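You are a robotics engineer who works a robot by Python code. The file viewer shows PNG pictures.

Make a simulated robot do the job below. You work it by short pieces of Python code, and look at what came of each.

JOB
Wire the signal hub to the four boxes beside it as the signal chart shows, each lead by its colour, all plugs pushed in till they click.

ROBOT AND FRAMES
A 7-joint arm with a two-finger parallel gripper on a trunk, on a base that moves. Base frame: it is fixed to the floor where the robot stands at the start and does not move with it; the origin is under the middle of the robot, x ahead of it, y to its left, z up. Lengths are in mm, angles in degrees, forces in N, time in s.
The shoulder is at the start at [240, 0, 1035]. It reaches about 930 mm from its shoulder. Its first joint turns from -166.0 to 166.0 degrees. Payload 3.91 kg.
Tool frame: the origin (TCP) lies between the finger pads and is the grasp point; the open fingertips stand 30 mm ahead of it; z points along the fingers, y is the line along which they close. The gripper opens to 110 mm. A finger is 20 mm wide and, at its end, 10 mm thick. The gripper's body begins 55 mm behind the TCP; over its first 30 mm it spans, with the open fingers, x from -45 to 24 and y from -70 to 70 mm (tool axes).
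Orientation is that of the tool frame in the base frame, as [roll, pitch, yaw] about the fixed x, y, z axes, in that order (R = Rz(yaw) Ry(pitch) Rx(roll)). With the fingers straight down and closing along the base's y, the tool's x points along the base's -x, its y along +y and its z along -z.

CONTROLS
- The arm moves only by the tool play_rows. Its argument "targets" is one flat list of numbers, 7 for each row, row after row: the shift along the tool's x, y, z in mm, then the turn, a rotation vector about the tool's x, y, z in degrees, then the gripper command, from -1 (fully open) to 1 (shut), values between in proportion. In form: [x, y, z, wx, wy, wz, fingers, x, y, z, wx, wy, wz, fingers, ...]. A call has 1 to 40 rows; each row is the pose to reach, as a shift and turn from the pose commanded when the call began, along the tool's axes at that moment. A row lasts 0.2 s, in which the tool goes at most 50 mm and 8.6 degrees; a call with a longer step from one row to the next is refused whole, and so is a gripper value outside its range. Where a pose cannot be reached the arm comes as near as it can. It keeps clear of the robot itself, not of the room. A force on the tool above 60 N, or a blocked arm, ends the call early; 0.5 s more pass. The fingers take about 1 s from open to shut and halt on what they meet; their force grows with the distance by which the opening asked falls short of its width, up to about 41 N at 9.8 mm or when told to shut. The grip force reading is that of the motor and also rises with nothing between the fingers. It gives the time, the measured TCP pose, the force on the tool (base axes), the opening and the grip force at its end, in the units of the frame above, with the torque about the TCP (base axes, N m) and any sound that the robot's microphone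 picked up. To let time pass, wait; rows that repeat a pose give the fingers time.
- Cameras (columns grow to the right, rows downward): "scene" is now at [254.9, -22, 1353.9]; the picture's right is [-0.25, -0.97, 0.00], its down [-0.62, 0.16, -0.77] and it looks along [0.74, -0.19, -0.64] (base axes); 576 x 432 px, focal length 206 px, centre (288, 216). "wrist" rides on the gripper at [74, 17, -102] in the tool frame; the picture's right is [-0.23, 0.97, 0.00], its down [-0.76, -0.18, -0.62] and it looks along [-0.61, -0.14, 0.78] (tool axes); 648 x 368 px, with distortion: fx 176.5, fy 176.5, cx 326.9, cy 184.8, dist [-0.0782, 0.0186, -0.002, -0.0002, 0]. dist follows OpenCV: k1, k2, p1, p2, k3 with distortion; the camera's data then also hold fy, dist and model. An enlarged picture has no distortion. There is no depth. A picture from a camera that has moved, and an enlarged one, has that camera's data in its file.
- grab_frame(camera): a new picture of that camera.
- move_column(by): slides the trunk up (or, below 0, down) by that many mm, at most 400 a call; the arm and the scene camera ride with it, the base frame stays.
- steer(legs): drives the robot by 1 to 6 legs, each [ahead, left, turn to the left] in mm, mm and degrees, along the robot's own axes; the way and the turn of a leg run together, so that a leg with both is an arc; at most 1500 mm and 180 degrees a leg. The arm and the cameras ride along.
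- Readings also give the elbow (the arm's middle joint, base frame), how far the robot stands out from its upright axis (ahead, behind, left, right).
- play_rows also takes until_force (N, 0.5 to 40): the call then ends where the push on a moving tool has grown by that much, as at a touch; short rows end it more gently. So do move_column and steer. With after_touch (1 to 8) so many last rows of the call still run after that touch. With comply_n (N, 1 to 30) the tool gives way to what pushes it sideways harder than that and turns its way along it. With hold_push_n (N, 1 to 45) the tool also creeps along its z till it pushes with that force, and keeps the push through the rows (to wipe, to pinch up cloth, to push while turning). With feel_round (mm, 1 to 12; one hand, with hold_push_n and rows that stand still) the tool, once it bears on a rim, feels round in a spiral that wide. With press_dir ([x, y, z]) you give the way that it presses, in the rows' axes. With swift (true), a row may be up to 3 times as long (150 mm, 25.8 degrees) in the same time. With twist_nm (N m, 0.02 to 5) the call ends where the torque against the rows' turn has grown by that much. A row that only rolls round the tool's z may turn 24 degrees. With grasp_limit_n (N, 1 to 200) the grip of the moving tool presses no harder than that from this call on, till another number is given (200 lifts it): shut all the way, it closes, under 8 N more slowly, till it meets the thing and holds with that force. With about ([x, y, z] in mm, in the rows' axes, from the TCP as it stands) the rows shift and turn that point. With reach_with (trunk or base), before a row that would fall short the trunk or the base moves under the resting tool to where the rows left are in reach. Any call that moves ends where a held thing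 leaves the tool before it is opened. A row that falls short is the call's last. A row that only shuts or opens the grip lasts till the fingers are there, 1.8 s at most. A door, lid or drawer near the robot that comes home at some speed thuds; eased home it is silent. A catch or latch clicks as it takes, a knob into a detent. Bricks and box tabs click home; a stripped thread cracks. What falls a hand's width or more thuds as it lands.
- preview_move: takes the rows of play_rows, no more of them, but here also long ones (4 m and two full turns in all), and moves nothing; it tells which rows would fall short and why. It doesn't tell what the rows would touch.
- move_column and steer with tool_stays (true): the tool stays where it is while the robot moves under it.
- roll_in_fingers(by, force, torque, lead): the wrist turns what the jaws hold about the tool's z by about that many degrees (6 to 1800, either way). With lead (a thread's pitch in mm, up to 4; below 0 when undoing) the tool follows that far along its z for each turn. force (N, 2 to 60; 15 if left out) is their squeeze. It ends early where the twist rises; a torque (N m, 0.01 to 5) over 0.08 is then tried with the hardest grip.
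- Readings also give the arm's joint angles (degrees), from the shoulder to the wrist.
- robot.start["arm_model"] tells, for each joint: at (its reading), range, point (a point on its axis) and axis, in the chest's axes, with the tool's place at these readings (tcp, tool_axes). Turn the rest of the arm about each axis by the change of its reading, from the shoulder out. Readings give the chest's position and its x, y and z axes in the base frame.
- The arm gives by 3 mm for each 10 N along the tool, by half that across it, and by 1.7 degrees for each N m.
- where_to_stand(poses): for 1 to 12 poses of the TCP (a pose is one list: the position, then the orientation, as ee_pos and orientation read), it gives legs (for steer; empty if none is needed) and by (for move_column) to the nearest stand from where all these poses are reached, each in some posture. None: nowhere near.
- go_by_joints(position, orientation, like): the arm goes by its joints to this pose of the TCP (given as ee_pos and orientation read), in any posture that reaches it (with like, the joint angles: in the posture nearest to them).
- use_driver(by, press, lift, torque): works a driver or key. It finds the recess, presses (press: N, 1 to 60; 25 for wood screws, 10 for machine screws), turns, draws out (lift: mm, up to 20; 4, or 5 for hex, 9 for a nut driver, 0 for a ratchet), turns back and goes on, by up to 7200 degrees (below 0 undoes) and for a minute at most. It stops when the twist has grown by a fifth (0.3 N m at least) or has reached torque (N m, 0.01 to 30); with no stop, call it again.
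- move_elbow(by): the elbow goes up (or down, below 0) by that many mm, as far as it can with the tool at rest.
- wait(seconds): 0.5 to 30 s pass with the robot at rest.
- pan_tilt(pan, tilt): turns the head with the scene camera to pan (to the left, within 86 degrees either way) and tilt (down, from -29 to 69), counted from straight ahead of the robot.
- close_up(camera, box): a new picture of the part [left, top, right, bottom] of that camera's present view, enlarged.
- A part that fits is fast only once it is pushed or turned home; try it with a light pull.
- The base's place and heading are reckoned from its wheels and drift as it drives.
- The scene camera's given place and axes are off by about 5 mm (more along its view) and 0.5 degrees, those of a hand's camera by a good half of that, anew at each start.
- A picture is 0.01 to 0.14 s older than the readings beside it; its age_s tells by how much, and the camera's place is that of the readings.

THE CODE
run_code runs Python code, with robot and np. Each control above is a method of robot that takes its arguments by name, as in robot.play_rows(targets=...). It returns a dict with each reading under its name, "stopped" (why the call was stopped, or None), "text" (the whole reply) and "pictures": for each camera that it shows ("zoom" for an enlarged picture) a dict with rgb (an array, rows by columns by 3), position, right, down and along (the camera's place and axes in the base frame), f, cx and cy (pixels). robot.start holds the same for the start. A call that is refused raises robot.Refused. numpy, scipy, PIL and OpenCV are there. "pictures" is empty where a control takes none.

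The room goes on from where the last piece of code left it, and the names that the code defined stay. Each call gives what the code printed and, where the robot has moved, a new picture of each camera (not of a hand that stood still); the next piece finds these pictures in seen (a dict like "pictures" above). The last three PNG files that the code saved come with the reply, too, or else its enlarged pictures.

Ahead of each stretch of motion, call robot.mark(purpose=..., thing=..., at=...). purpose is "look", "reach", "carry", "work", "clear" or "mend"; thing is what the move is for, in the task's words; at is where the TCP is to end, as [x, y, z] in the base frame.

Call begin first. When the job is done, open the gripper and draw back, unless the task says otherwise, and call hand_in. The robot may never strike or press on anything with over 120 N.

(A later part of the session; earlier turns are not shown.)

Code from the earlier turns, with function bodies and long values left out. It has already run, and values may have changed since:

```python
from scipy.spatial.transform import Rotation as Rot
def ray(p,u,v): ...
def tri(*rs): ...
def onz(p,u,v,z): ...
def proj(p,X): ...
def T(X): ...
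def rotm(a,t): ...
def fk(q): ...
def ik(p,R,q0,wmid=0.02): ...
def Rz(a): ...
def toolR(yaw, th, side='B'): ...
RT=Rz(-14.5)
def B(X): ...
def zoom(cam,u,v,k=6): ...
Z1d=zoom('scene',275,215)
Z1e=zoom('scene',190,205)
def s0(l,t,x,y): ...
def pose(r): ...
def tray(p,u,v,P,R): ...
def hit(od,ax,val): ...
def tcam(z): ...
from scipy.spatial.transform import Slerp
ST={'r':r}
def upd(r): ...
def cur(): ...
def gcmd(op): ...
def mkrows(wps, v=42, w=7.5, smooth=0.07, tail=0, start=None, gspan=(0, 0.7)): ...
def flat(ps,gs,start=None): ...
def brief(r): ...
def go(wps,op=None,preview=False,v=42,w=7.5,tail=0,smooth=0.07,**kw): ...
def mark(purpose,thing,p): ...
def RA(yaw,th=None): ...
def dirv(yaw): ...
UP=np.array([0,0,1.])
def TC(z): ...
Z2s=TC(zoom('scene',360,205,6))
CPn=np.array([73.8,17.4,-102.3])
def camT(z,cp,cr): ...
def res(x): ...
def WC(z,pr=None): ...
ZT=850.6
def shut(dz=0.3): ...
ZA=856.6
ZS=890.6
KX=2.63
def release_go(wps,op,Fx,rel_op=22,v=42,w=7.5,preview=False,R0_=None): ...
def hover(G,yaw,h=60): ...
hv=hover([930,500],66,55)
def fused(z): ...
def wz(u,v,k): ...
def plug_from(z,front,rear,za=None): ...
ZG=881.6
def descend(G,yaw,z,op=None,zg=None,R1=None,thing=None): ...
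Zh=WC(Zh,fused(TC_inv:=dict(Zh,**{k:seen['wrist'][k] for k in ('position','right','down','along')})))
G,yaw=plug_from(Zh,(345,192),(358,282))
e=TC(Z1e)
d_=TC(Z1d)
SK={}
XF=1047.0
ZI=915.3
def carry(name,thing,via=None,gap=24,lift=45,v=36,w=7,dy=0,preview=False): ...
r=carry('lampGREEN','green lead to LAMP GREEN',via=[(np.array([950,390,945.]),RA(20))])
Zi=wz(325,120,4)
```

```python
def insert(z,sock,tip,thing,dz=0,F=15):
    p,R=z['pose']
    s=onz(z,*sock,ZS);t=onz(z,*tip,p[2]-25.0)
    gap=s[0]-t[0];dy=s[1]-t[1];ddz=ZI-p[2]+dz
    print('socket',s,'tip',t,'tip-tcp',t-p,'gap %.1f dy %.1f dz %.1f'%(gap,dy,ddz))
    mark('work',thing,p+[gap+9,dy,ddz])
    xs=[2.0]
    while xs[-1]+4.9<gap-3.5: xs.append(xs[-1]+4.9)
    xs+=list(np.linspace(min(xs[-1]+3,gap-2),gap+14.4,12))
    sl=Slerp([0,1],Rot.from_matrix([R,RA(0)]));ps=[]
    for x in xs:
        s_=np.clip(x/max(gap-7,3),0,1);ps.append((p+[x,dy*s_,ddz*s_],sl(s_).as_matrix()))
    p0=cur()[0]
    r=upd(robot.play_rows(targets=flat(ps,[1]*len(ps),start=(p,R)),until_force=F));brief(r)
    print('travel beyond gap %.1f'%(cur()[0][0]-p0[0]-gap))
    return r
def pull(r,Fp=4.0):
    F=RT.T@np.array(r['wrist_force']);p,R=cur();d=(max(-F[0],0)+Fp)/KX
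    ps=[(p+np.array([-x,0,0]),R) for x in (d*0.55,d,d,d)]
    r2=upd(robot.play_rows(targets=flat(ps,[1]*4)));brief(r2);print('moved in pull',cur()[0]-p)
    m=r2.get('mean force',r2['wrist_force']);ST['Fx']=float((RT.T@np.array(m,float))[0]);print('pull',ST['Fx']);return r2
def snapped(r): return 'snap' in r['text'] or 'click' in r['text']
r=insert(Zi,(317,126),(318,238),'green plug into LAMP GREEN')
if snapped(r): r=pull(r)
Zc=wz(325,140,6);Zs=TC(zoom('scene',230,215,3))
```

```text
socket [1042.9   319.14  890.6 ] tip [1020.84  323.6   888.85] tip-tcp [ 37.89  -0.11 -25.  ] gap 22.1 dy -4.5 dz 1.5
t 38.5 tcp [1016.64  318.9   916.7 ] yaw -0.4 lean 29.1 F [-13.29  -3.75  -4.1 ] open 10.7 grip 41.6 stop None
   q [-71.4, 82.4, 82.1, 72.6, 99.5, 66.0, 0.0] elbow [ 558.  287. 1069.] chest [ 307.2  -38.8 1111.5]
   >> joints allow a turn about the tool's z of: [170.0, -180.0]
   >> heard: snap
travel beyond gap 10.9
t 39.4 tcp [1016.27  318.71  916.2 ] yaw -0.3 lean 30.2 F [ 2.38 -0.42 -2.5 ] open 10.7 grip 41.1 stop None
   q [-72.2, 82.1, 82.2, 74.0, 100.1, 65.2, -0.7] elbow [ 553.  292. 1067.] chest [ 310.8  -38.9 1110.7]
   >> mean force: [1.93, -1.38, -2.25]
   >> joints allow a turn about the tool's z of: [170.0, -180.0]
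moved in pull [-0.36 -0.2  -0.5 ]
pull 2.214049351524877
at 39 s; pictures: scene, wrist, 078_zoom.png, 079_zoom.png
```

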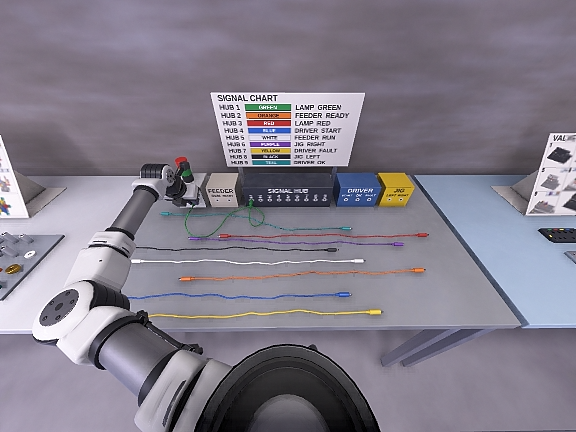

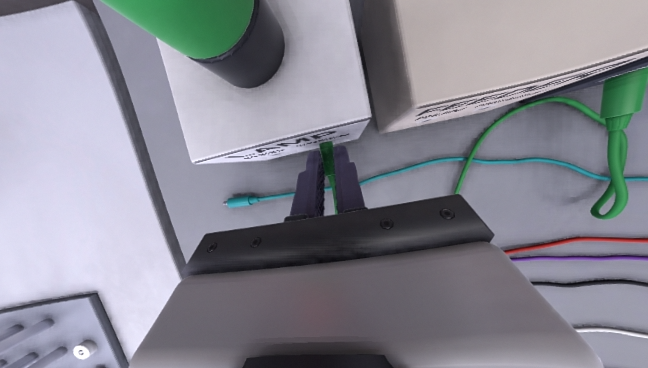

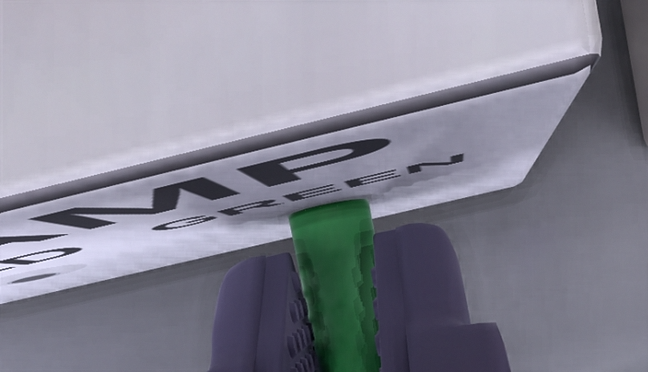

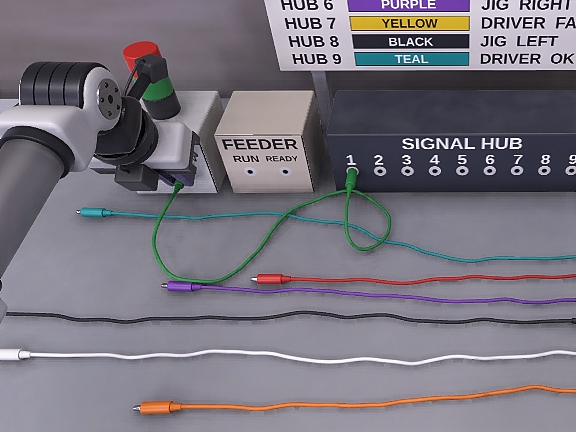

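```python
hv=hover([1001,437],52,50)
mark('reach','teal lead, left plug',hv)
r=release_go([(np.array([985,385,960.]),RA(28)),(hv,RA(52))],38,ST['Fx'])
Zh=wz(340,160,3);Zs=TC(zoom('scene',190,215,4))
```

```text
t 42.5 tcp [992.98 431.15 933.2 ] yaw 51.8 lean 30.1 F [0.12 0.34 0.2 ] open 38.4 grip 0.0 stop None
   q [-68.8, 87.7, 86.5, 63.5, 116.0, 71.6, -49.8] elbow [ 573.  285. 1098.] chest [ 310.4  -38.9 1110.7]
   >> joints allow a turn about the tool's z of: [220.0, -130.0]
at 43 s; pictures: scene, wrist, 082_zoom.png, 083_zoom.png
```

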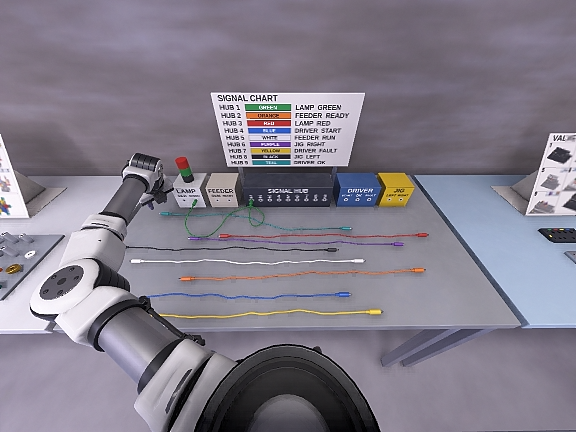

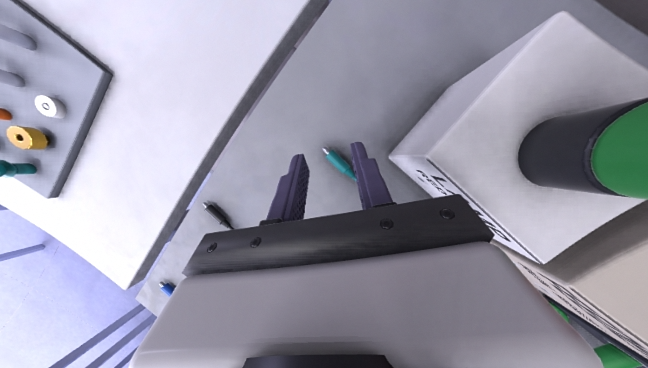

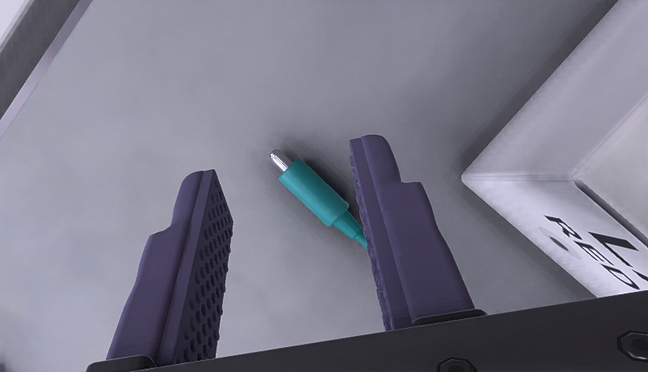

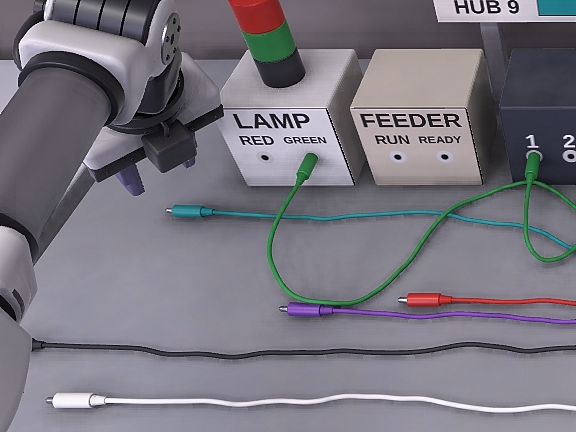

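```python
G,yaw=plug_from(Zh,(290,168),(339,217))
print('lamp corner',onz(Zh,462,178,ZT),onz(Zh,575,180,ZT+100))
for y in (52,56,60):
    t=hover(G,y,0);R=RA(y)
    print(y,[t+R@np.array(c) for c in [(20,60,-55),(24,52,-60),(-24,60,-55),(24,52,-85),(-10,29,30),(10,29,30)]])
```

```text
front [1003.97  449.39  856.6 ] rear [1002.05  421.85  856.6 ] len 27.6 yaw 86.0 G [1002.63  430.14  856.6 ]
lamp corner [1045.02  395.14  850.6 ] [1044.02  395.53  950.6 ]
52 [array([1037.97,  377.92,  939.23]), array([1032.26,  383.61,  945.56]), array([1014.51,  347.9 ,  917.23]), array([1024.57,  373.76,  967.21]), array([1023.72,  410.03,  850.62]), array([1034.38,  423.68,  860.62])]
56 [array([1041.53,  380.52,  939.23]), array([1035.44,  385.79,  945.56]), array([1020.22,  348.93,  917.23]), array([1028.45,  375.43,  967.21]), array([1025.07,  411.55,  850.62]), array([1034.75,  425.91,  860.62])]
60 [array([1044.9 ,  383.35,  939.23]), array([1038.45,  388.19,  945.56]), array([1025.84,  350.35,  917.23]), array([1032.2 ,  377.36,  967.21]), array([1026.31,  413.16,  850.62]), array([1034.97,  428.16,  860.62])]
at 43 s; pictures: none, as the robot has not moved
```

```python
def grasp(G,yaw,z,thing,op=None):
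    r=descend(G,yaw,z,thing=thing,op=op)
    if r['stopped'] and abs(cur()[0][2]-ZG)<2.5: r=shut()
    else: print('NOT SHUT')
    return wz(330,150,6)
Zg=grasp(G+[0,0.5,0],50,Zh,'teal lead, left plug')
```

```text
t 46.2 tcp [998.52 423.7  881.6 ] yaw 49.8 lean 30.2 F [0.04 0.63 0.1 ] open 38.2 grip 0.0 stop stopped in row 16: the force on the tool changed by as much as was asked; the commanded pose now lies on the row's line, as far along as the tool got
   q [-68.0, 84.1, 89.2, 63.2, 118.8, 67.8, -50.3] elbow [ 579.  282. 1076.] chest [ 310.3  -38.9 1110.7]
   >> joints allow a turn about the tool's z of: [220.0, -130.0]
   >> stopped in row 16: the force on the tool changed by as much as was asked; the commanded pose now lies on the row's line, as far along as the tool got
t 47.4 tcp [997.79 424.14 881.3 ] yaw 49.8 lean 30.2 F [ 0.22 -0.05  1.9 ] open 10.4 grip 41.4 stop None
   q [-68.0, 84.1, 89.2, 63.2, 118.8, 67.9, -50.4] elbow [ 579.  282. 1076.] chest [ 308.7  -37.6 1110. ]
   >> joints allow a turn about the tool's z of: [220.0, -130.0]
at 47 s; pictures: scene, wrist, 087_zoom.png
```

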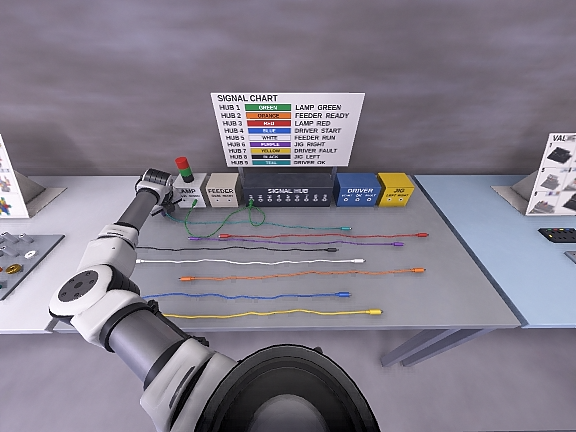

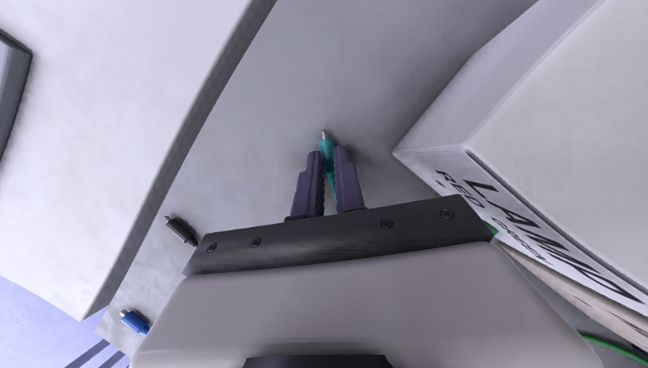

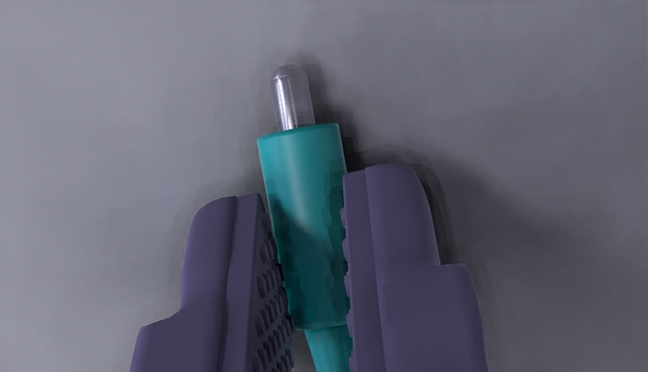

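```python
p,R=cur()
pre=np.array([XF-40.5-24,SK['hub9']-2,ZI])
mark('carry','teal lead to hub 9',pre)
r=go([(p+[-22,0,22],RA(52)),(np.array([840,410,950.]),RA(55)),(np.array([830,200,990.]),RA(25)),(np.array([900,-130,965.]),RA(0)),(pre+[-25,-3,14],RA(0)),(pre,RA(0))],v=40,w=7,smooth=0.05)
Zi=wz(325,120,4);Zs=TC(zoom('scene',270,225,2.5))
```

```text
t 52.5 tcp [ 985.22 -190.28  914.8 ] yaw 0.4 lean 30.0 F [ 0.24 -0.14  0.  ] open 10.4 grip 41.0 stop None
   q [-34.7, 89.2, 92.0, 104.4, 119.9, 78.6, -73.6] elbow [ 725.  138. 1106.] chest [ 308.8  -37.6 1109.9]
   >> joints allow a turn about the tool's z of: [250.0, -130.0]
at 53 s; pictures: scene, wrist, 090_zoom.png, 091_zoom.png
```

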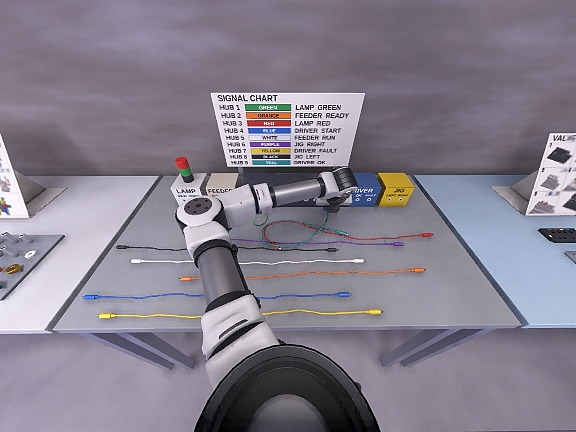

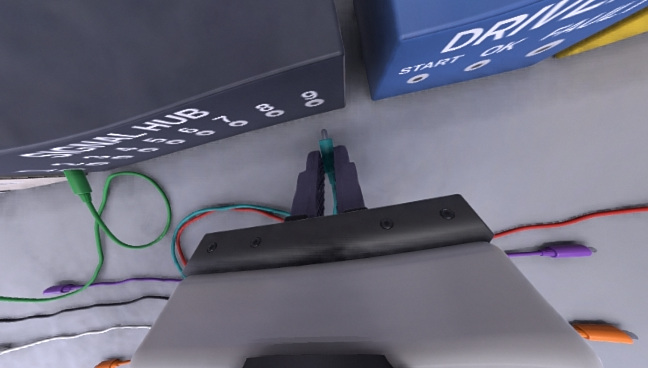

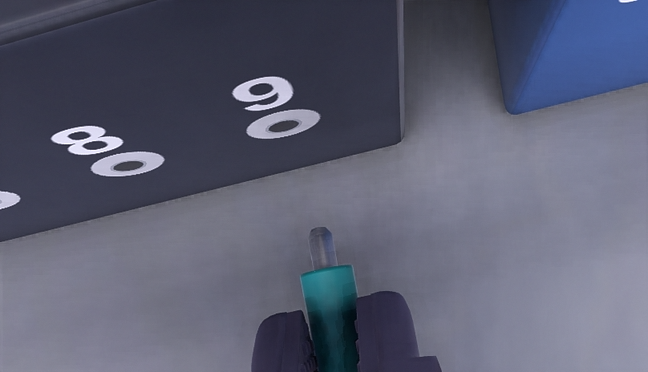

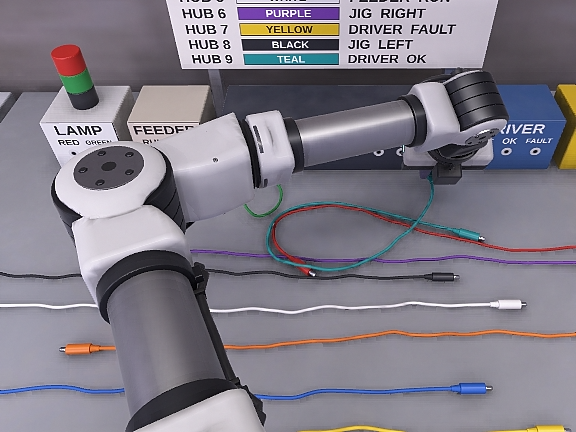

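```python
def insert(z,sock,tip,thing,dz=0,F=15,yaw=0):
    p,R=z['pose'];R1=RA(yaw)
    s=onz(z,*sock,ZS);t=onz(z,*tip,p[2]-25.0)
    t1=p+R1@R.T@(t-p)
    gap=s[0]-t1[0];dy=s[1]-t1[1];ddz=ZI-p[2]+dz
    print('socket',s,'tip',t,'tip-tcp',t-p,'gap %.1f dy %.1f dz %.1f'%(gap,dy,ddz))
    mark('work',thing,p+[gap+9,dy,ddz])
    xs=[2.0]
    while xs[-1]+4.9<gap-3.5: xs.append(xs[-1]+4.9)
    xs+=list(np.linspace(min(xs[-1]+3,gap-2),gap+14.4,11))
    sl=Slerp([0,1],Rot.from_matrix([R,R1]));ps=[]
    for x in xs:
        s_=np.clip(x/max(gap-7,3),0,1);ps.append((p+[x,dy*s_,ddz*s_],sl(s_).as_matrix()))
    p0=cur()[0];ST['Rins']=R1
    r=upd(robot.play_rows(targets=flat(ps,[1]*len(ps),start=(p,R)),until_force=F));brief(r)
    print('travel beyond gap %.1f'%(cur()[0][0]-p0[0]-gap))
    return r
r=insert(Zi,(284,125),(320,226),'teal plug into hub 9',yaw=2)
if snapped(r): r=pull(r,5)
Zc=wz(325,140,6);Zs=TC(zoom('scene',310,230,4))
```

```text
socket [1046.63 -187.55  890.6 ] tip [1024.88 -191.06  889.73] tip-tcp [ 40.39  -0.82 -25.  ] gap 21.7 dy 2.2 dz 0.6
t 56.0 tcp [1014.74 -187.4   917.7 ] yaw 1.8 lean 29.2 F [-8.93  0.17 -1.9 ] open 10.1 grip 41.3 stop None
   q [-32.1, 89.2, 91.5, 97.1, 118.3, 77.6, -70.3] elbow [ 732.  122. 1104.] chest [ 308.5  -37.4 1110. ]
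   >> joints allow a turn about the tool's z of: [250.0, -130.0]
   >> heard: snap
travel beyond gap 7.8
t 57.0 tcp [1014.79 -187.18  917.2 ] yaw 1.7 lean 29.9 F [ 3.61 -2.37 -2.2 ] open 10.1 grip 41.4 stop None
   q [-32.4, 89.1, 91.6, 97.8, 119.1, 77.2, -70.8] elbow [ 732.  125. 1104.] chest [ 309.3  -37.7 1109.9]
   >> mean force: [1.84, -2.36, -2.2]
   >> joints allow a turn about the tool's z of: [250.0, -130.0]
moved in pull [ 0.05  0.22 -0.5 ]
pull 2.3722884678642
at 57 s; pictures: scene, wrist, 095_zoom.png, 096_zoom.png
```

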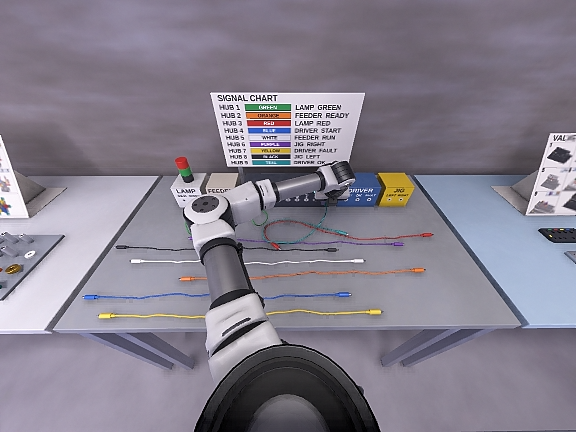

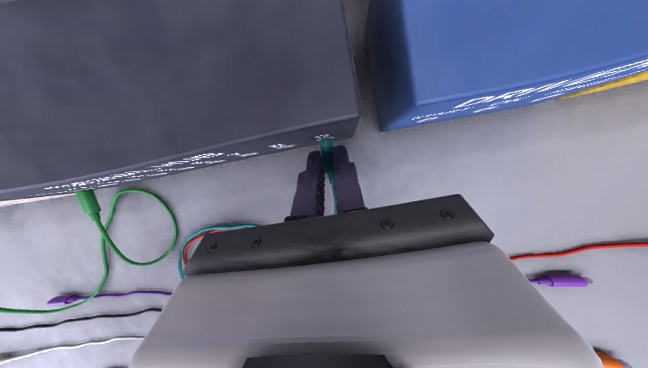

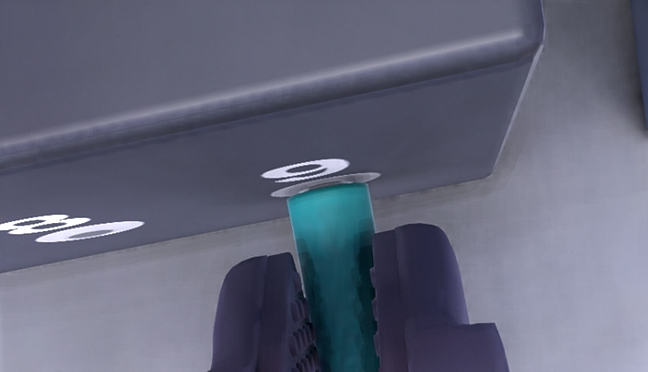

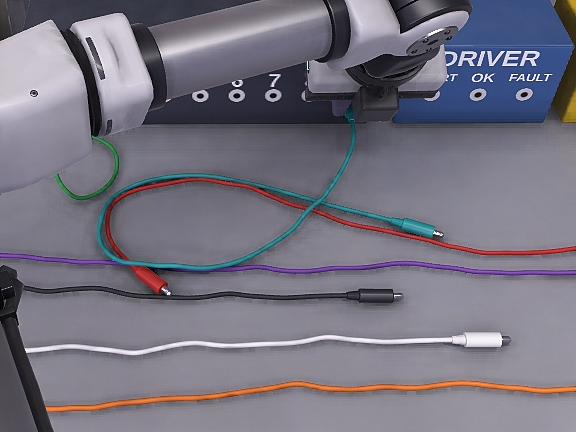

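```python
G,yaw=plug_from(Zs,(433,233),(404,225))
G=G+[-1.5,-1,0]
hv=hover(G,yaw,50)
mark('reach','teal lead, right plug',hv)
r=release_go([(np.array([960,-205,965.]),RA(-35)),(hv+[5,3,15],RA(yaw+12)),(hv,RA(yaw))],24,ST['Fx'],R0_=ST['Rins'])
Zh=wz(330,155,5);Zs=TC(zoom('scene',270,225,2.5))
```

```text
front [ 898.49 -248.6   856.6 ] rear [ 907.97 -224.38  856.6 ] len 26.0 yaw -111.4 G [ 905.24 -231.37  856.6 ]
t 61.5 tcp [ 907.29 -222.83  931.1 ] yaw -111.6 lean 30.2 F [-0.22  0.05  0.4 ] open 24.0 grip 0.0 stop None
   q [-37.2, 81.1, 81.9, 93.8, 73.5, 81.4, 56.0] elbow [ 713.  149. 1061.] chest [ 308.9  -37.4 1109.9]
   >> joints allow a turn about the tool's z of: [110.0, -260.0]
at 62 s; pictures: scene, wrist, 099_zoom.png, 100_zoom.png
```

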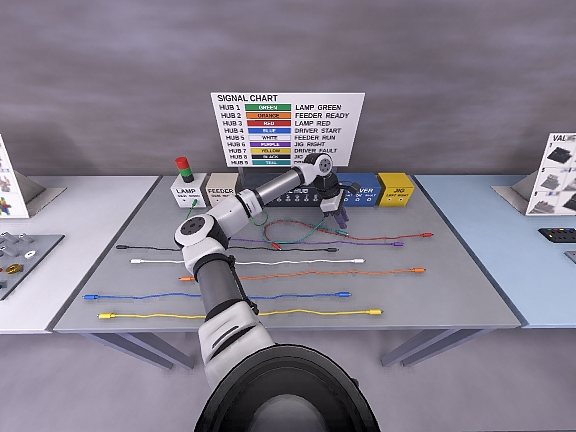

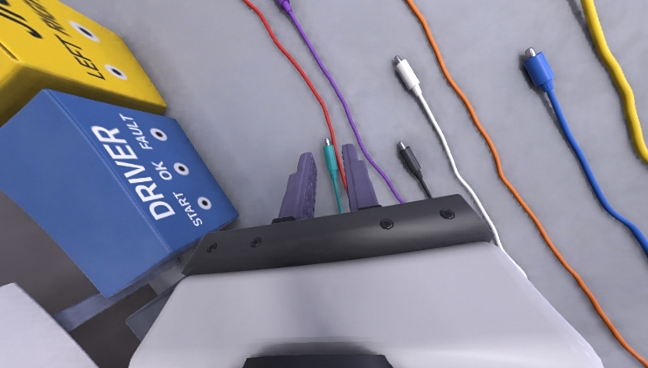

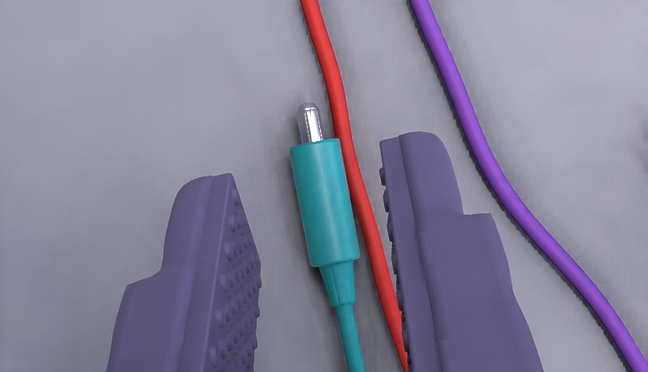

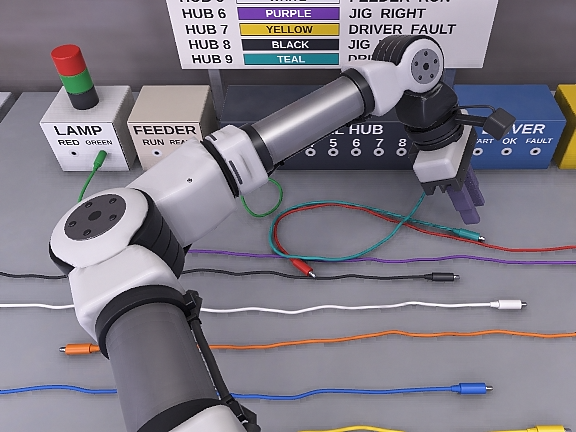

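```python
G,yaw=plug_from(Zh,(315,146),(334,261))
def slide_grasp(G,yaw,z,shift,yaw2,thing,hs=6.0,op=None):
    p,R=z['pose'];t=hover(G,yaw,0);G2=G+shift;t2=hover(G2,yaw2,0)
    mark('reach',thing,t2)
    h=p[2]-ZG;ps=[];sl=Slerp([0,1],Rot.from_matrix([R,RA(yaw)]))
    n=int(np.ceil((h-hs)/4.6))
    for x in np.linspace(h,hs,n+1)[1:]:
        s=np.clip((h-x)/max(h-18,1),0,1);s=s*s*(3-2*s)
        ps.append((np.r_[p[:2]+(t[:2]-p[:2])*s,ZG+x],sl(s).as_matrix()))
    m=int(np.ceil(np.linalg.norm(shift)/4.0))
    for s in np.linspace(0,1,m+1)[1:]:
        ps.append((t+(t2-t)*s+UP*hs,RA(yaw+(yaw2-yaw)*s)))
    for x in np.arange(hs-1.5,-5,-1.2): ps.append((t2+UP*x,RA(yaw2)))
    g=ST['g'] if op is None else gcmd(op)
    r=upd(robot.play_rows(targets=flat(ps,[g]*len(ps),start=(p,R)),until_force=2.5));ST['g']=g;brief(r);print(len(ps),t2)
    return r
r=slide_grasp(G,yaw,Zh,dirv(yaw+90)*22,yaw+8,'teal lead, right plug')
Zg=wz(330,155,5)
```

```text
front [ 899.7  -250.63  856.6 ] rear [ 910.22 -225.93  856.6 ] len 26.8 yaw -113.1 G [ 907.12 -233.22  856.6 ]
t 66.2 tcp [ 930.56 -233.34  884.2 ] yaw -105.2 lean 29.8 F [ 0.15 -0.17  0.7 ] open 24.0 grip 0.1 stop stopped in row 21: the force on the tool changed by as much as was asked; the commanded pose now lies on the row's line, as far along as the tool got
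   q [-35.3, 78.3, 85.4, 90.1, 78.2, 76.0, 53.1] elbow [ 719.  136. 1043.] chest [ 308.8  -37.5 1109.9]
   >> joints allow a turn about the tool's z of: [120.0, -270.0]
   >> stopped in row 21: the force on the tool changed by as much as was asked; the commanded pose now lies on the row's line, as far along as the tool got
24 [ 929.75 -232.96  881.6 ]
at 66 s; pictures: scene, wrist, 103_zoom.png
```

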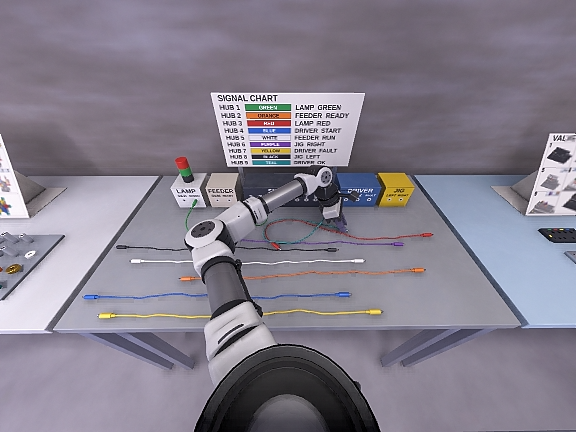

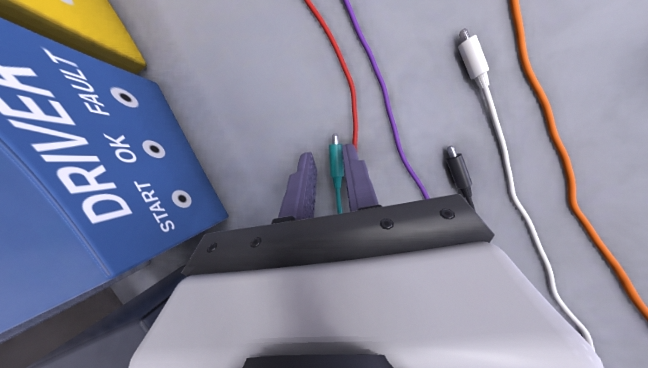

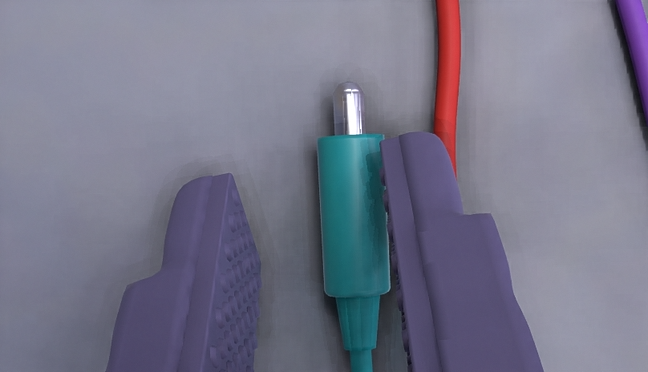

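```python
G,yaw=plug_from(Zg,(351,138),(357,293))
p,R=Zg['pose'];print(R.T@(onz(Zg,446,130,ZT+2)-p),R.T@(G-p),p)
y0=-105;G2=G+dirv(y0+90)*18.5
t2=hover(G2,y0+3,0)
ps=[(p+UP*3.5,R)]
for s in (0.25,0.5,0.75,1): ps.append((np.r_[(p+(t2-p)*s)[:2],p[2]+4],RA(y0+3*s)))
for x in np.arange(4.5,-5,-1.2): ps.append((t2+UP*x,RA(y0+3)))
r=upd(robot.play_rows(targets=flat(ps,[ST['g']]*len(ps),start=(p,R)),until_force=2.5));brief(r)
Zg=wz(330,155,5)
```

```text
front [ 916.73 -255.52  856.6 ] rear [ 927.68 -230.49  856.6 ] len 27.3 yaw -113.6 G [ 924.41 -237.97  856.6 ]
[ 4.7  24.59 39.22] [-8.26  5.2  27.22] [ 931.05 -233.18  884.34]
t 69.3 tcp [ 943.75 -232.82  881.9 ] yaw -102.0 lean 29.9 F [-0.03  0.51  0.7 ] open 24.0 grip 0.1 stop stopped in row 13: the force on the tool changed by as much as was asked; the commanded pose now lies on the row's line, as far along as the tool got
   q [-34.6, 78.3, 85.5, 88.3, 78.9, 74.8, 51.3] elbow [ 720.  131. 1042.] chest [ 308.8  -37.5 1109.9]
   >> joints allow a turn about the tool's z of: [120.0, -270.0]
   >> stopped in row 13: the force on the tool changed by as much as was asked; the commanded pose now lies on the row's line, as far along as the tool got
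at 69 s; pictures: scene, wrist, 106_zoom.png
```

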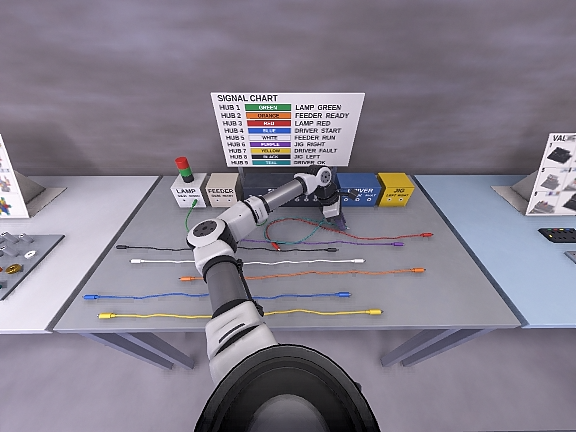

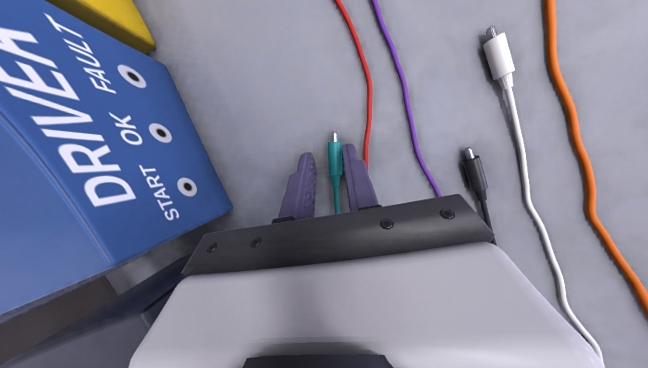

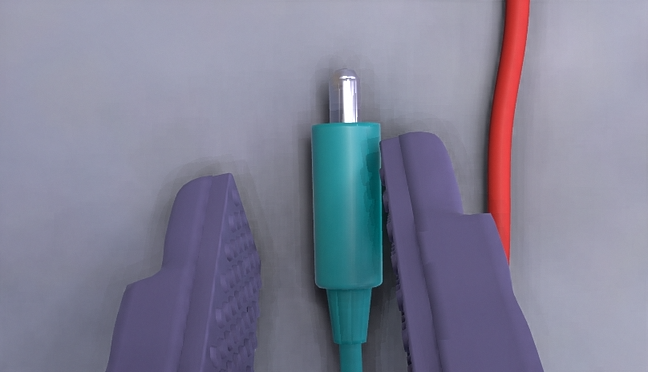

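```python
r=shut();Zg=wz(330,150,6)
if 9.5<r['opening']<11.5:
    r=carry('ok','teal lead to DRIVER OK',via=[(np.array([935,-295,930.]),RA(-45))])
    Zi=wz(325,120,4);Zs=TC(zoom('scene',310,230,3))
```

```text
t 72.3 tcp [ 943.75 -232.82  882.1 ] yaw -102.0 lean 29.8 F [ 0.37 -0.22  0.6 ] open 10.0 grip 40.9 stop None
   q [-34.6, 78.3, 85.5, 88.3, 78.9, 74.8, 51.3] elbow [ 720.  131. 1042.] chest [ 308.8  -37.5 1109.9]
   >> joints allow a turn about the tool's z of: [120.0, -270.0]
t 76.4 tcp [ 984.57 -318.74  914.9 ] yaw 0.2 lean 30.1 F [-0.92  0.38 -0.8 ] open 10.0 grip 40.4 stop None
   q [-15.7, 89.6, 92.6, 92.4, 120.0, 81.2, -80.0] elbow [ 766.   23. 1105.] chest [ 308.8  -37.5 1109.9]
   >> joints allow a turn about the tool's z of: [260.0, -120.0]
at 76 s; pictures: scene, wrist, 109_zoom.png, 111_zoom.png, 112_zoom.png
```

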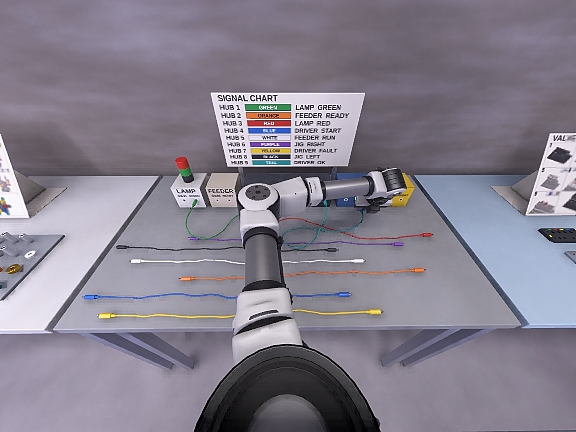

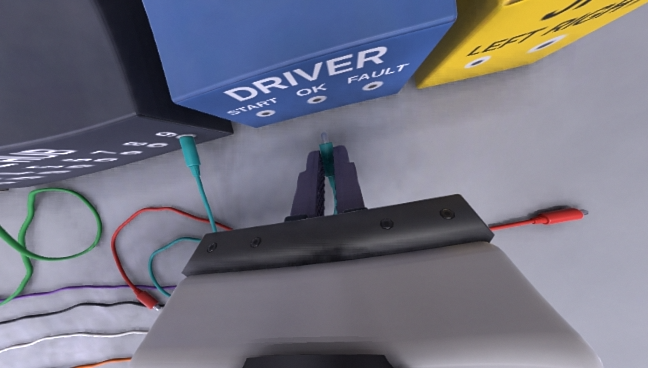

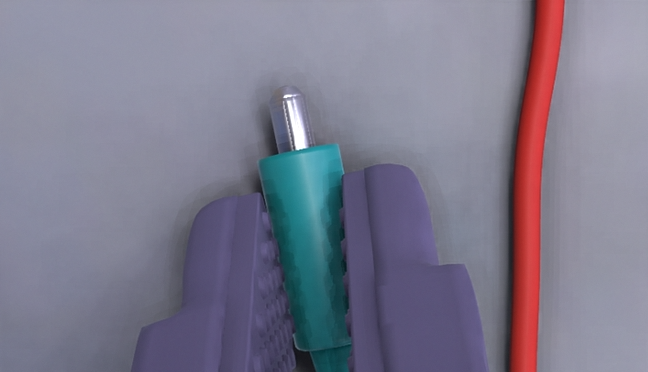

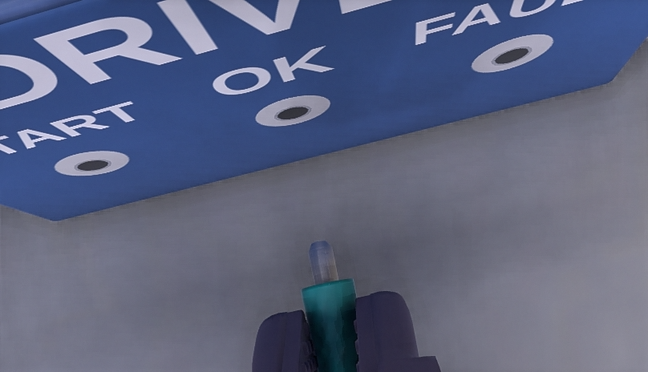

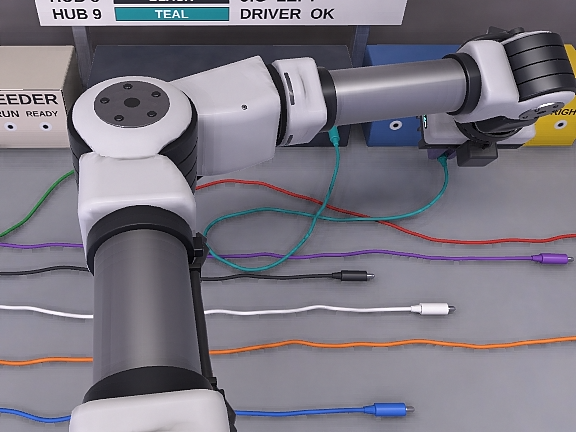

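```python
r=insert(Zi,(293,111),(319,240),'teal plug into DRIVER OK',dz=-0.5)
if snapped(r): r=pull(r,5)
Zc=wz(325,140,6);Zw=wz(160,260,2.5);Zs=TC(zoom('scene',360,230,3))
```

```text
socket [1048.53 -317.79  890.6 ] tip [1021.64 -317.99  889.58] tip-tcp [ 37.6   -0.09 -25.  ] gap 26.9 dy 0.3 dz 0.2
t 79.8 tcp [1021.55 -317.95  914.7 ] yaw 0.1 lean 29.3 F [-13.53   1.98   0.4 ] open 10.0 grip 40.8 stop None
   q [-13.3, 89.5, 92.1, 83.5, 118.3, 78.7, -73.9] elbow [ 767.    9. 1105.] chest [ 309.1  -37.2 1110.7]
   >> joints allow a turn about the tool's z of: [250.0, -120.0]
   >> heard: snap
travel beyond gap 10.1
t 80.7 tcp [1021.09 -317.76  914.2 ] yaw 0.1 lean 30.3 F [ 2.23 -3.04  1.6 ] open 10.0 grip 41.4 stop None
   q [-13.8, 89.4, 92.2, 84.7, 119.4, 78.3, -74.7] elbow [ 767.   14. 1106.] chest [ 309.4  -38.7 1112.1]
   >> mean force: [1.95, -3.1, 1.31]
   >> joints allow a turn about the tool's z of: [250.0, -120.0]
moved in pull [-0.46  0.19 -0.5 ]
pull 2.6640659113060785
at 81 s; pictures: scene, wrist, 116_zoom.png, 117_zoom.png, 118_zoom.png
```

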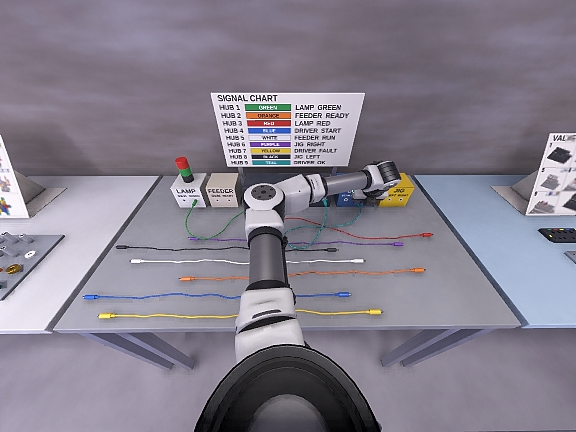

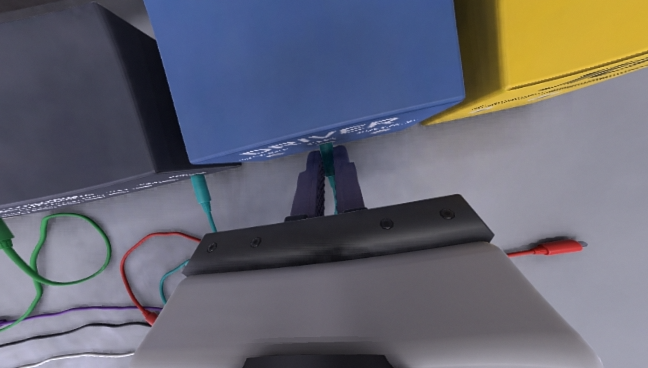

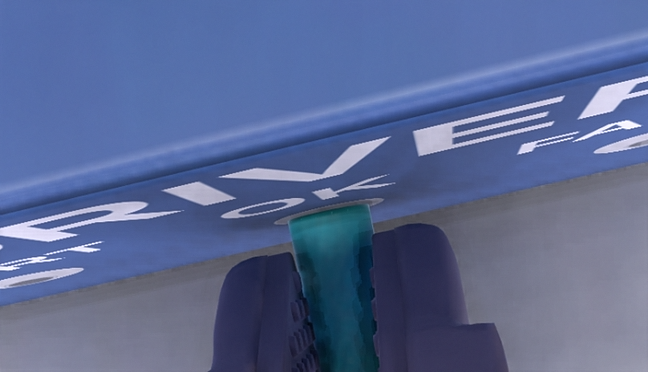

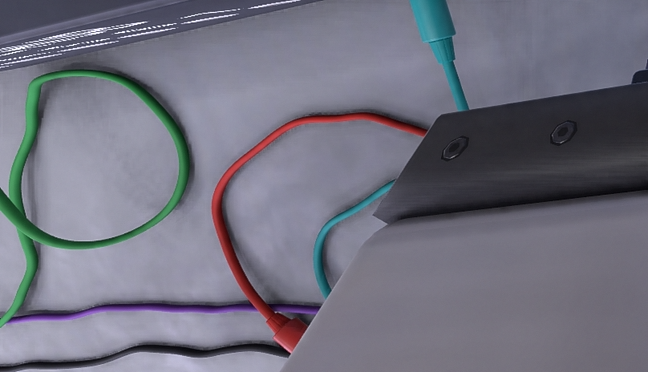

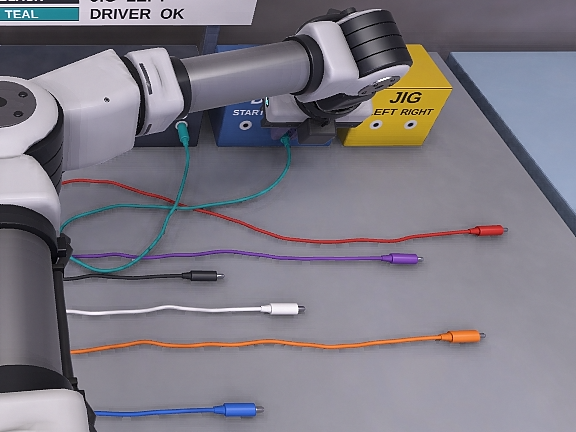

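```python
a1=onz(Zw,283,328,ZA+1);a0=onz(Zw,262,305,ZA+1);print(a0,a1)
d=(a1-a0);yaw=np.degrees(np.arctan2(d[1],d[0]));print(yaw)
yaw=-140;G=a1+dirv(yaw)*8.5
hv=hover(G,yaw,55)
mark('reach','red lead, left plug',hv)
wp=[(np.array([950,-250,975.]),RA(-30)),(np.array([880,-80,970.]),RA(-105)),(hv,RA(yaw))]
r=release_go(wp,22,ST['Fx'])
Zh=wz(330,155,4);Zs=TC(zoom('scene',270,235,4))
```

```text
[873.32  14.02 857.6 ] [856.44   5.3  857.6 ]
-152.68921288720964
t 86.3 tcp [856.59   5.55 937.  ] yaw -139.9 lean 30.1 F [ 0.88 -0.6   0.4 ] open 22.1 grip 0.1 stop None
   q [-59.5, 86.0, 85.7, 95.4, 63.9, 100.9, 100.0] elbow [ 624.  255. 1086.] chest [ 308.7  -37.6 1109.3]
   >> joints allow a turn about the tool's z of: [70.0, -300.0]
at 86 s; pictures: scene, wrist, 121_zoom.png, 122_zoom.png
```

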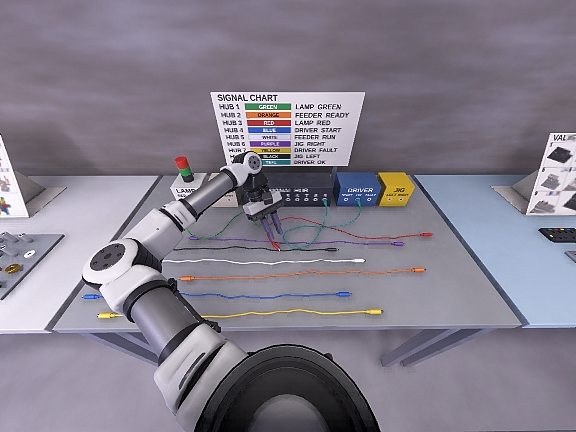

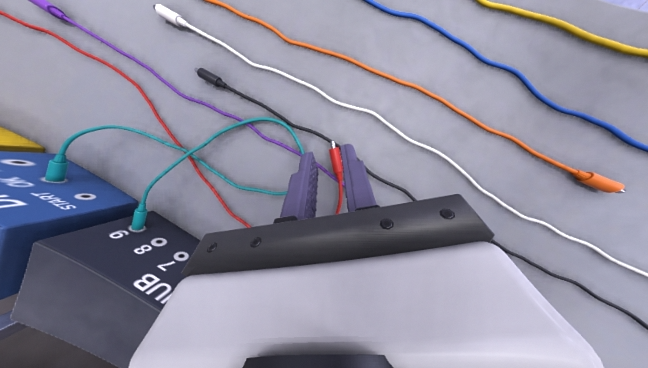

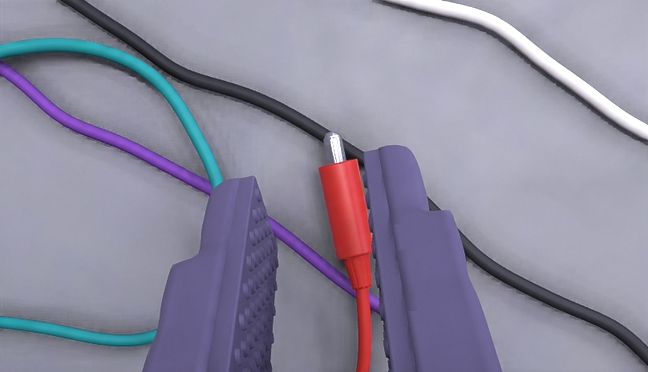

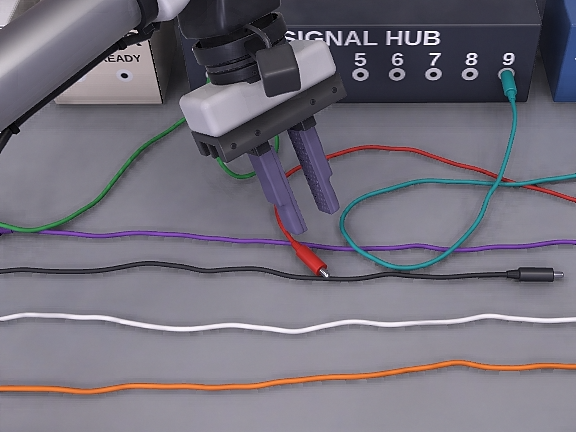

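```python
G,yaw=plug_from(Zh,(339,166),(354,256))
def rel(z,pts,G,yaw,zc=ZT+2):
    o=[]
    for q in pts:
        X=onz(z,*q,zc)-G;o.append((round(float(X@dirv(yaw)),1),round(float(X@dirv(yaw+90)),1)))
    return o
print('purple',rel(Zh,[(208,187),(275,229),(300,247),(330,271),(352,288),(378,305)],G,yaw))
print('black',rel(Zh,[(280,108),(325,135),(360,156),(433,205),(470,250)],G,yaw))
print('teal',rel(Zh,[(200,140),(217,185)],G,yaw))
```

```text
front [836.18  -9.41 856.6 ] rear [857.22   7.65 856.6 ] len 27.1 yaw -141.0 G [850.97   2.58 856.6 ]
purple [(20.2, 41.5), (3.9, 23.0), (-2.9, 16.3), (-11.7, 8.4), (-18.1, 2.5), (-24.6, -4.6)]
black [(39.3, 14.9), (29.0, 2.9), (21.0, -6.4), (2.9, -25.6), (-12.3, -34.5)]
teal [(34.6, 41.1), (20.3, 38.5)]
at 86 s; pictures: none, as the robot has not moved
```

```python
def slide_grasp(G,yaw,z,shift,yaw2,thing,hs=6.0,op=None,op2=None):
    p,R=z['pose'];t=hover(G,yaw,0);G2=G+shift;t2=hover(G2,yaw2,0)
    mark('reach',thing,t2)
    h=p[2]-ZG;ps=[];sl=Slerp([0,1],Rot.from_matrix([R,RA(yaw)]))
    n=int(np.ceil((h-hs)/4.6))
    for x in np.linspace(h,hs,n+1)[1:]:
        s=np.clip((h-x)/max(h-18,1),0,1);s=s*s*(3-2*s)
        ps.append((np.r_[p[:2]+(t[:2]-p[:2])*s,ZG+x],sl(s).as_matrix()))
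    g=ST['g'] if op is None else gcmd(op);g2=g if op2 is None else gcmd(op2);gs=[g]*len(ps)
    m=max(4,int(np.ceil(np.linalg.norm(shift)/4.0)))
    for s in np.linspace(0,1,m+1)[1:]:
        ps.append((t+(t2-t)*s+UP*hs,RA(yaw+(yaw2-yaw)*s)))
    for x in np.arange(hs-1.2,-5,-1.2): ps.append((t2+UP*x,RA(yaw2)))
    gs+=[g2]*(len(ps)-len(gs))
    r=upd(robot.play_rows(targets=flat(ps,gs,start=(p,R)),until_force=2.5));ST['g']=g2;brief(r);print(len(ps),t2)
    return r
r=slide_grasp(G,-148,Zh,dirv(yaw+90)*-4+dirv(yaw)*0.5,-153,'red lead, left plug',op2=15.5)
Zg=wz(330,155,5)
```

```text
t 91.4 tcp [856.53  10.18 881.8 ] yaw -153.0 lean 30.1 F [0.72 0.39 1.1 ] open 15.0 grip 0.2 stop stopped in row 23: the force on the tool changed by as much as was asked; the commanded pose now lies on the row's line, as far along as the tool got
   q [-56.6, 85.3, 93.4, 92.5, 67.8, 100.4, 115.0] elbow [ 638.  239. 1080.] chest [ 309.4  -38.  1112.2]
   >> joints allow a turn about the tool's z of: [60.0, -310.0]
   >> stopped in row 23: the force on the tool changed by as much as was asked; the commanded pose now lies on the row's line, as far along as the tool got
24 [856.26   9.55 881.6 ]
at 91 s; pictures: scene, wrist, 125_zoom.png
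```

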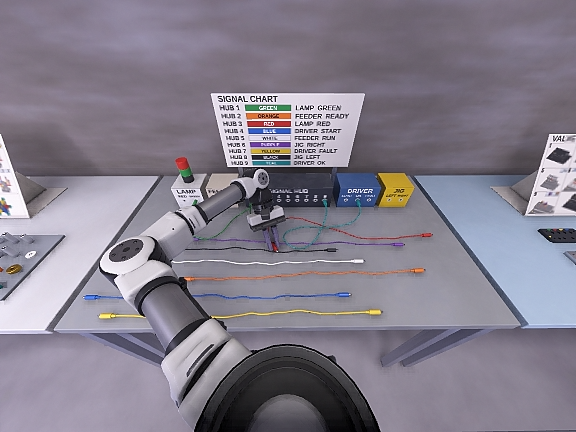

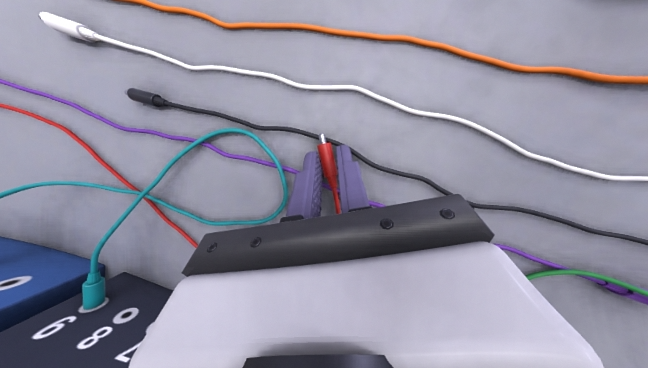

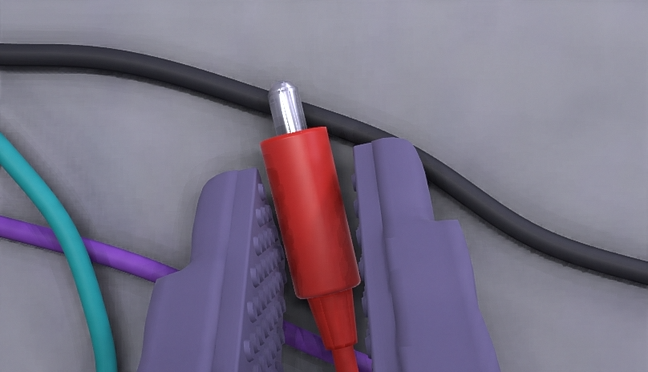

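```python
r=shut();Zg=wz(330,150,6)
if 9.5<r['opening']<11.5:
    r=carry('lampRED','red lead to LAMP RED',via=[(np.array([900,110,975.]),RA(-100)),(np.array([940,300,965.]),RA(-20))],dy=-4,lift=60)
    Zi=wz(325,120,4);Zs=TC(zoom('scene',300,225,2.2))
```

```text
t 92.3 tcp [854.86  10.27 882.2 ] yaw -153.0 lean 30.1 F [ 0.36  0.2  -0.3 ] open 10.1 grip 41.3 stop None
   q [-56.6, 85.3, 93.3, 92.4, 67.8, 100.5, 115.0] elbow [ 638.  239. 1080.] chest [ 309.4  -38.  1112.2]
   >> joints allow a turn about the tool's z of: [60.0, -310.0]
t 98.1 tcp [984.92 365.65 913.4 ] yaw -0.0 lean 30.2 F [-0.31 -0.39 -0.4 ] open 10.1 grip 41.0 stop None
   q [-75.8, 97.4, 103.6, 72.4, 75.3, 49.5, 6.7] elbow [ 532.  300. 1150.] chest [ 309.4  -38.  1111.7]
   >> joints allow a turn about the tool's z of: [160.0, -210.0]
at 98 s; pictures: scene, wrist, 128_zoom.png, 130_zoom.png, 131_zoom.png
```

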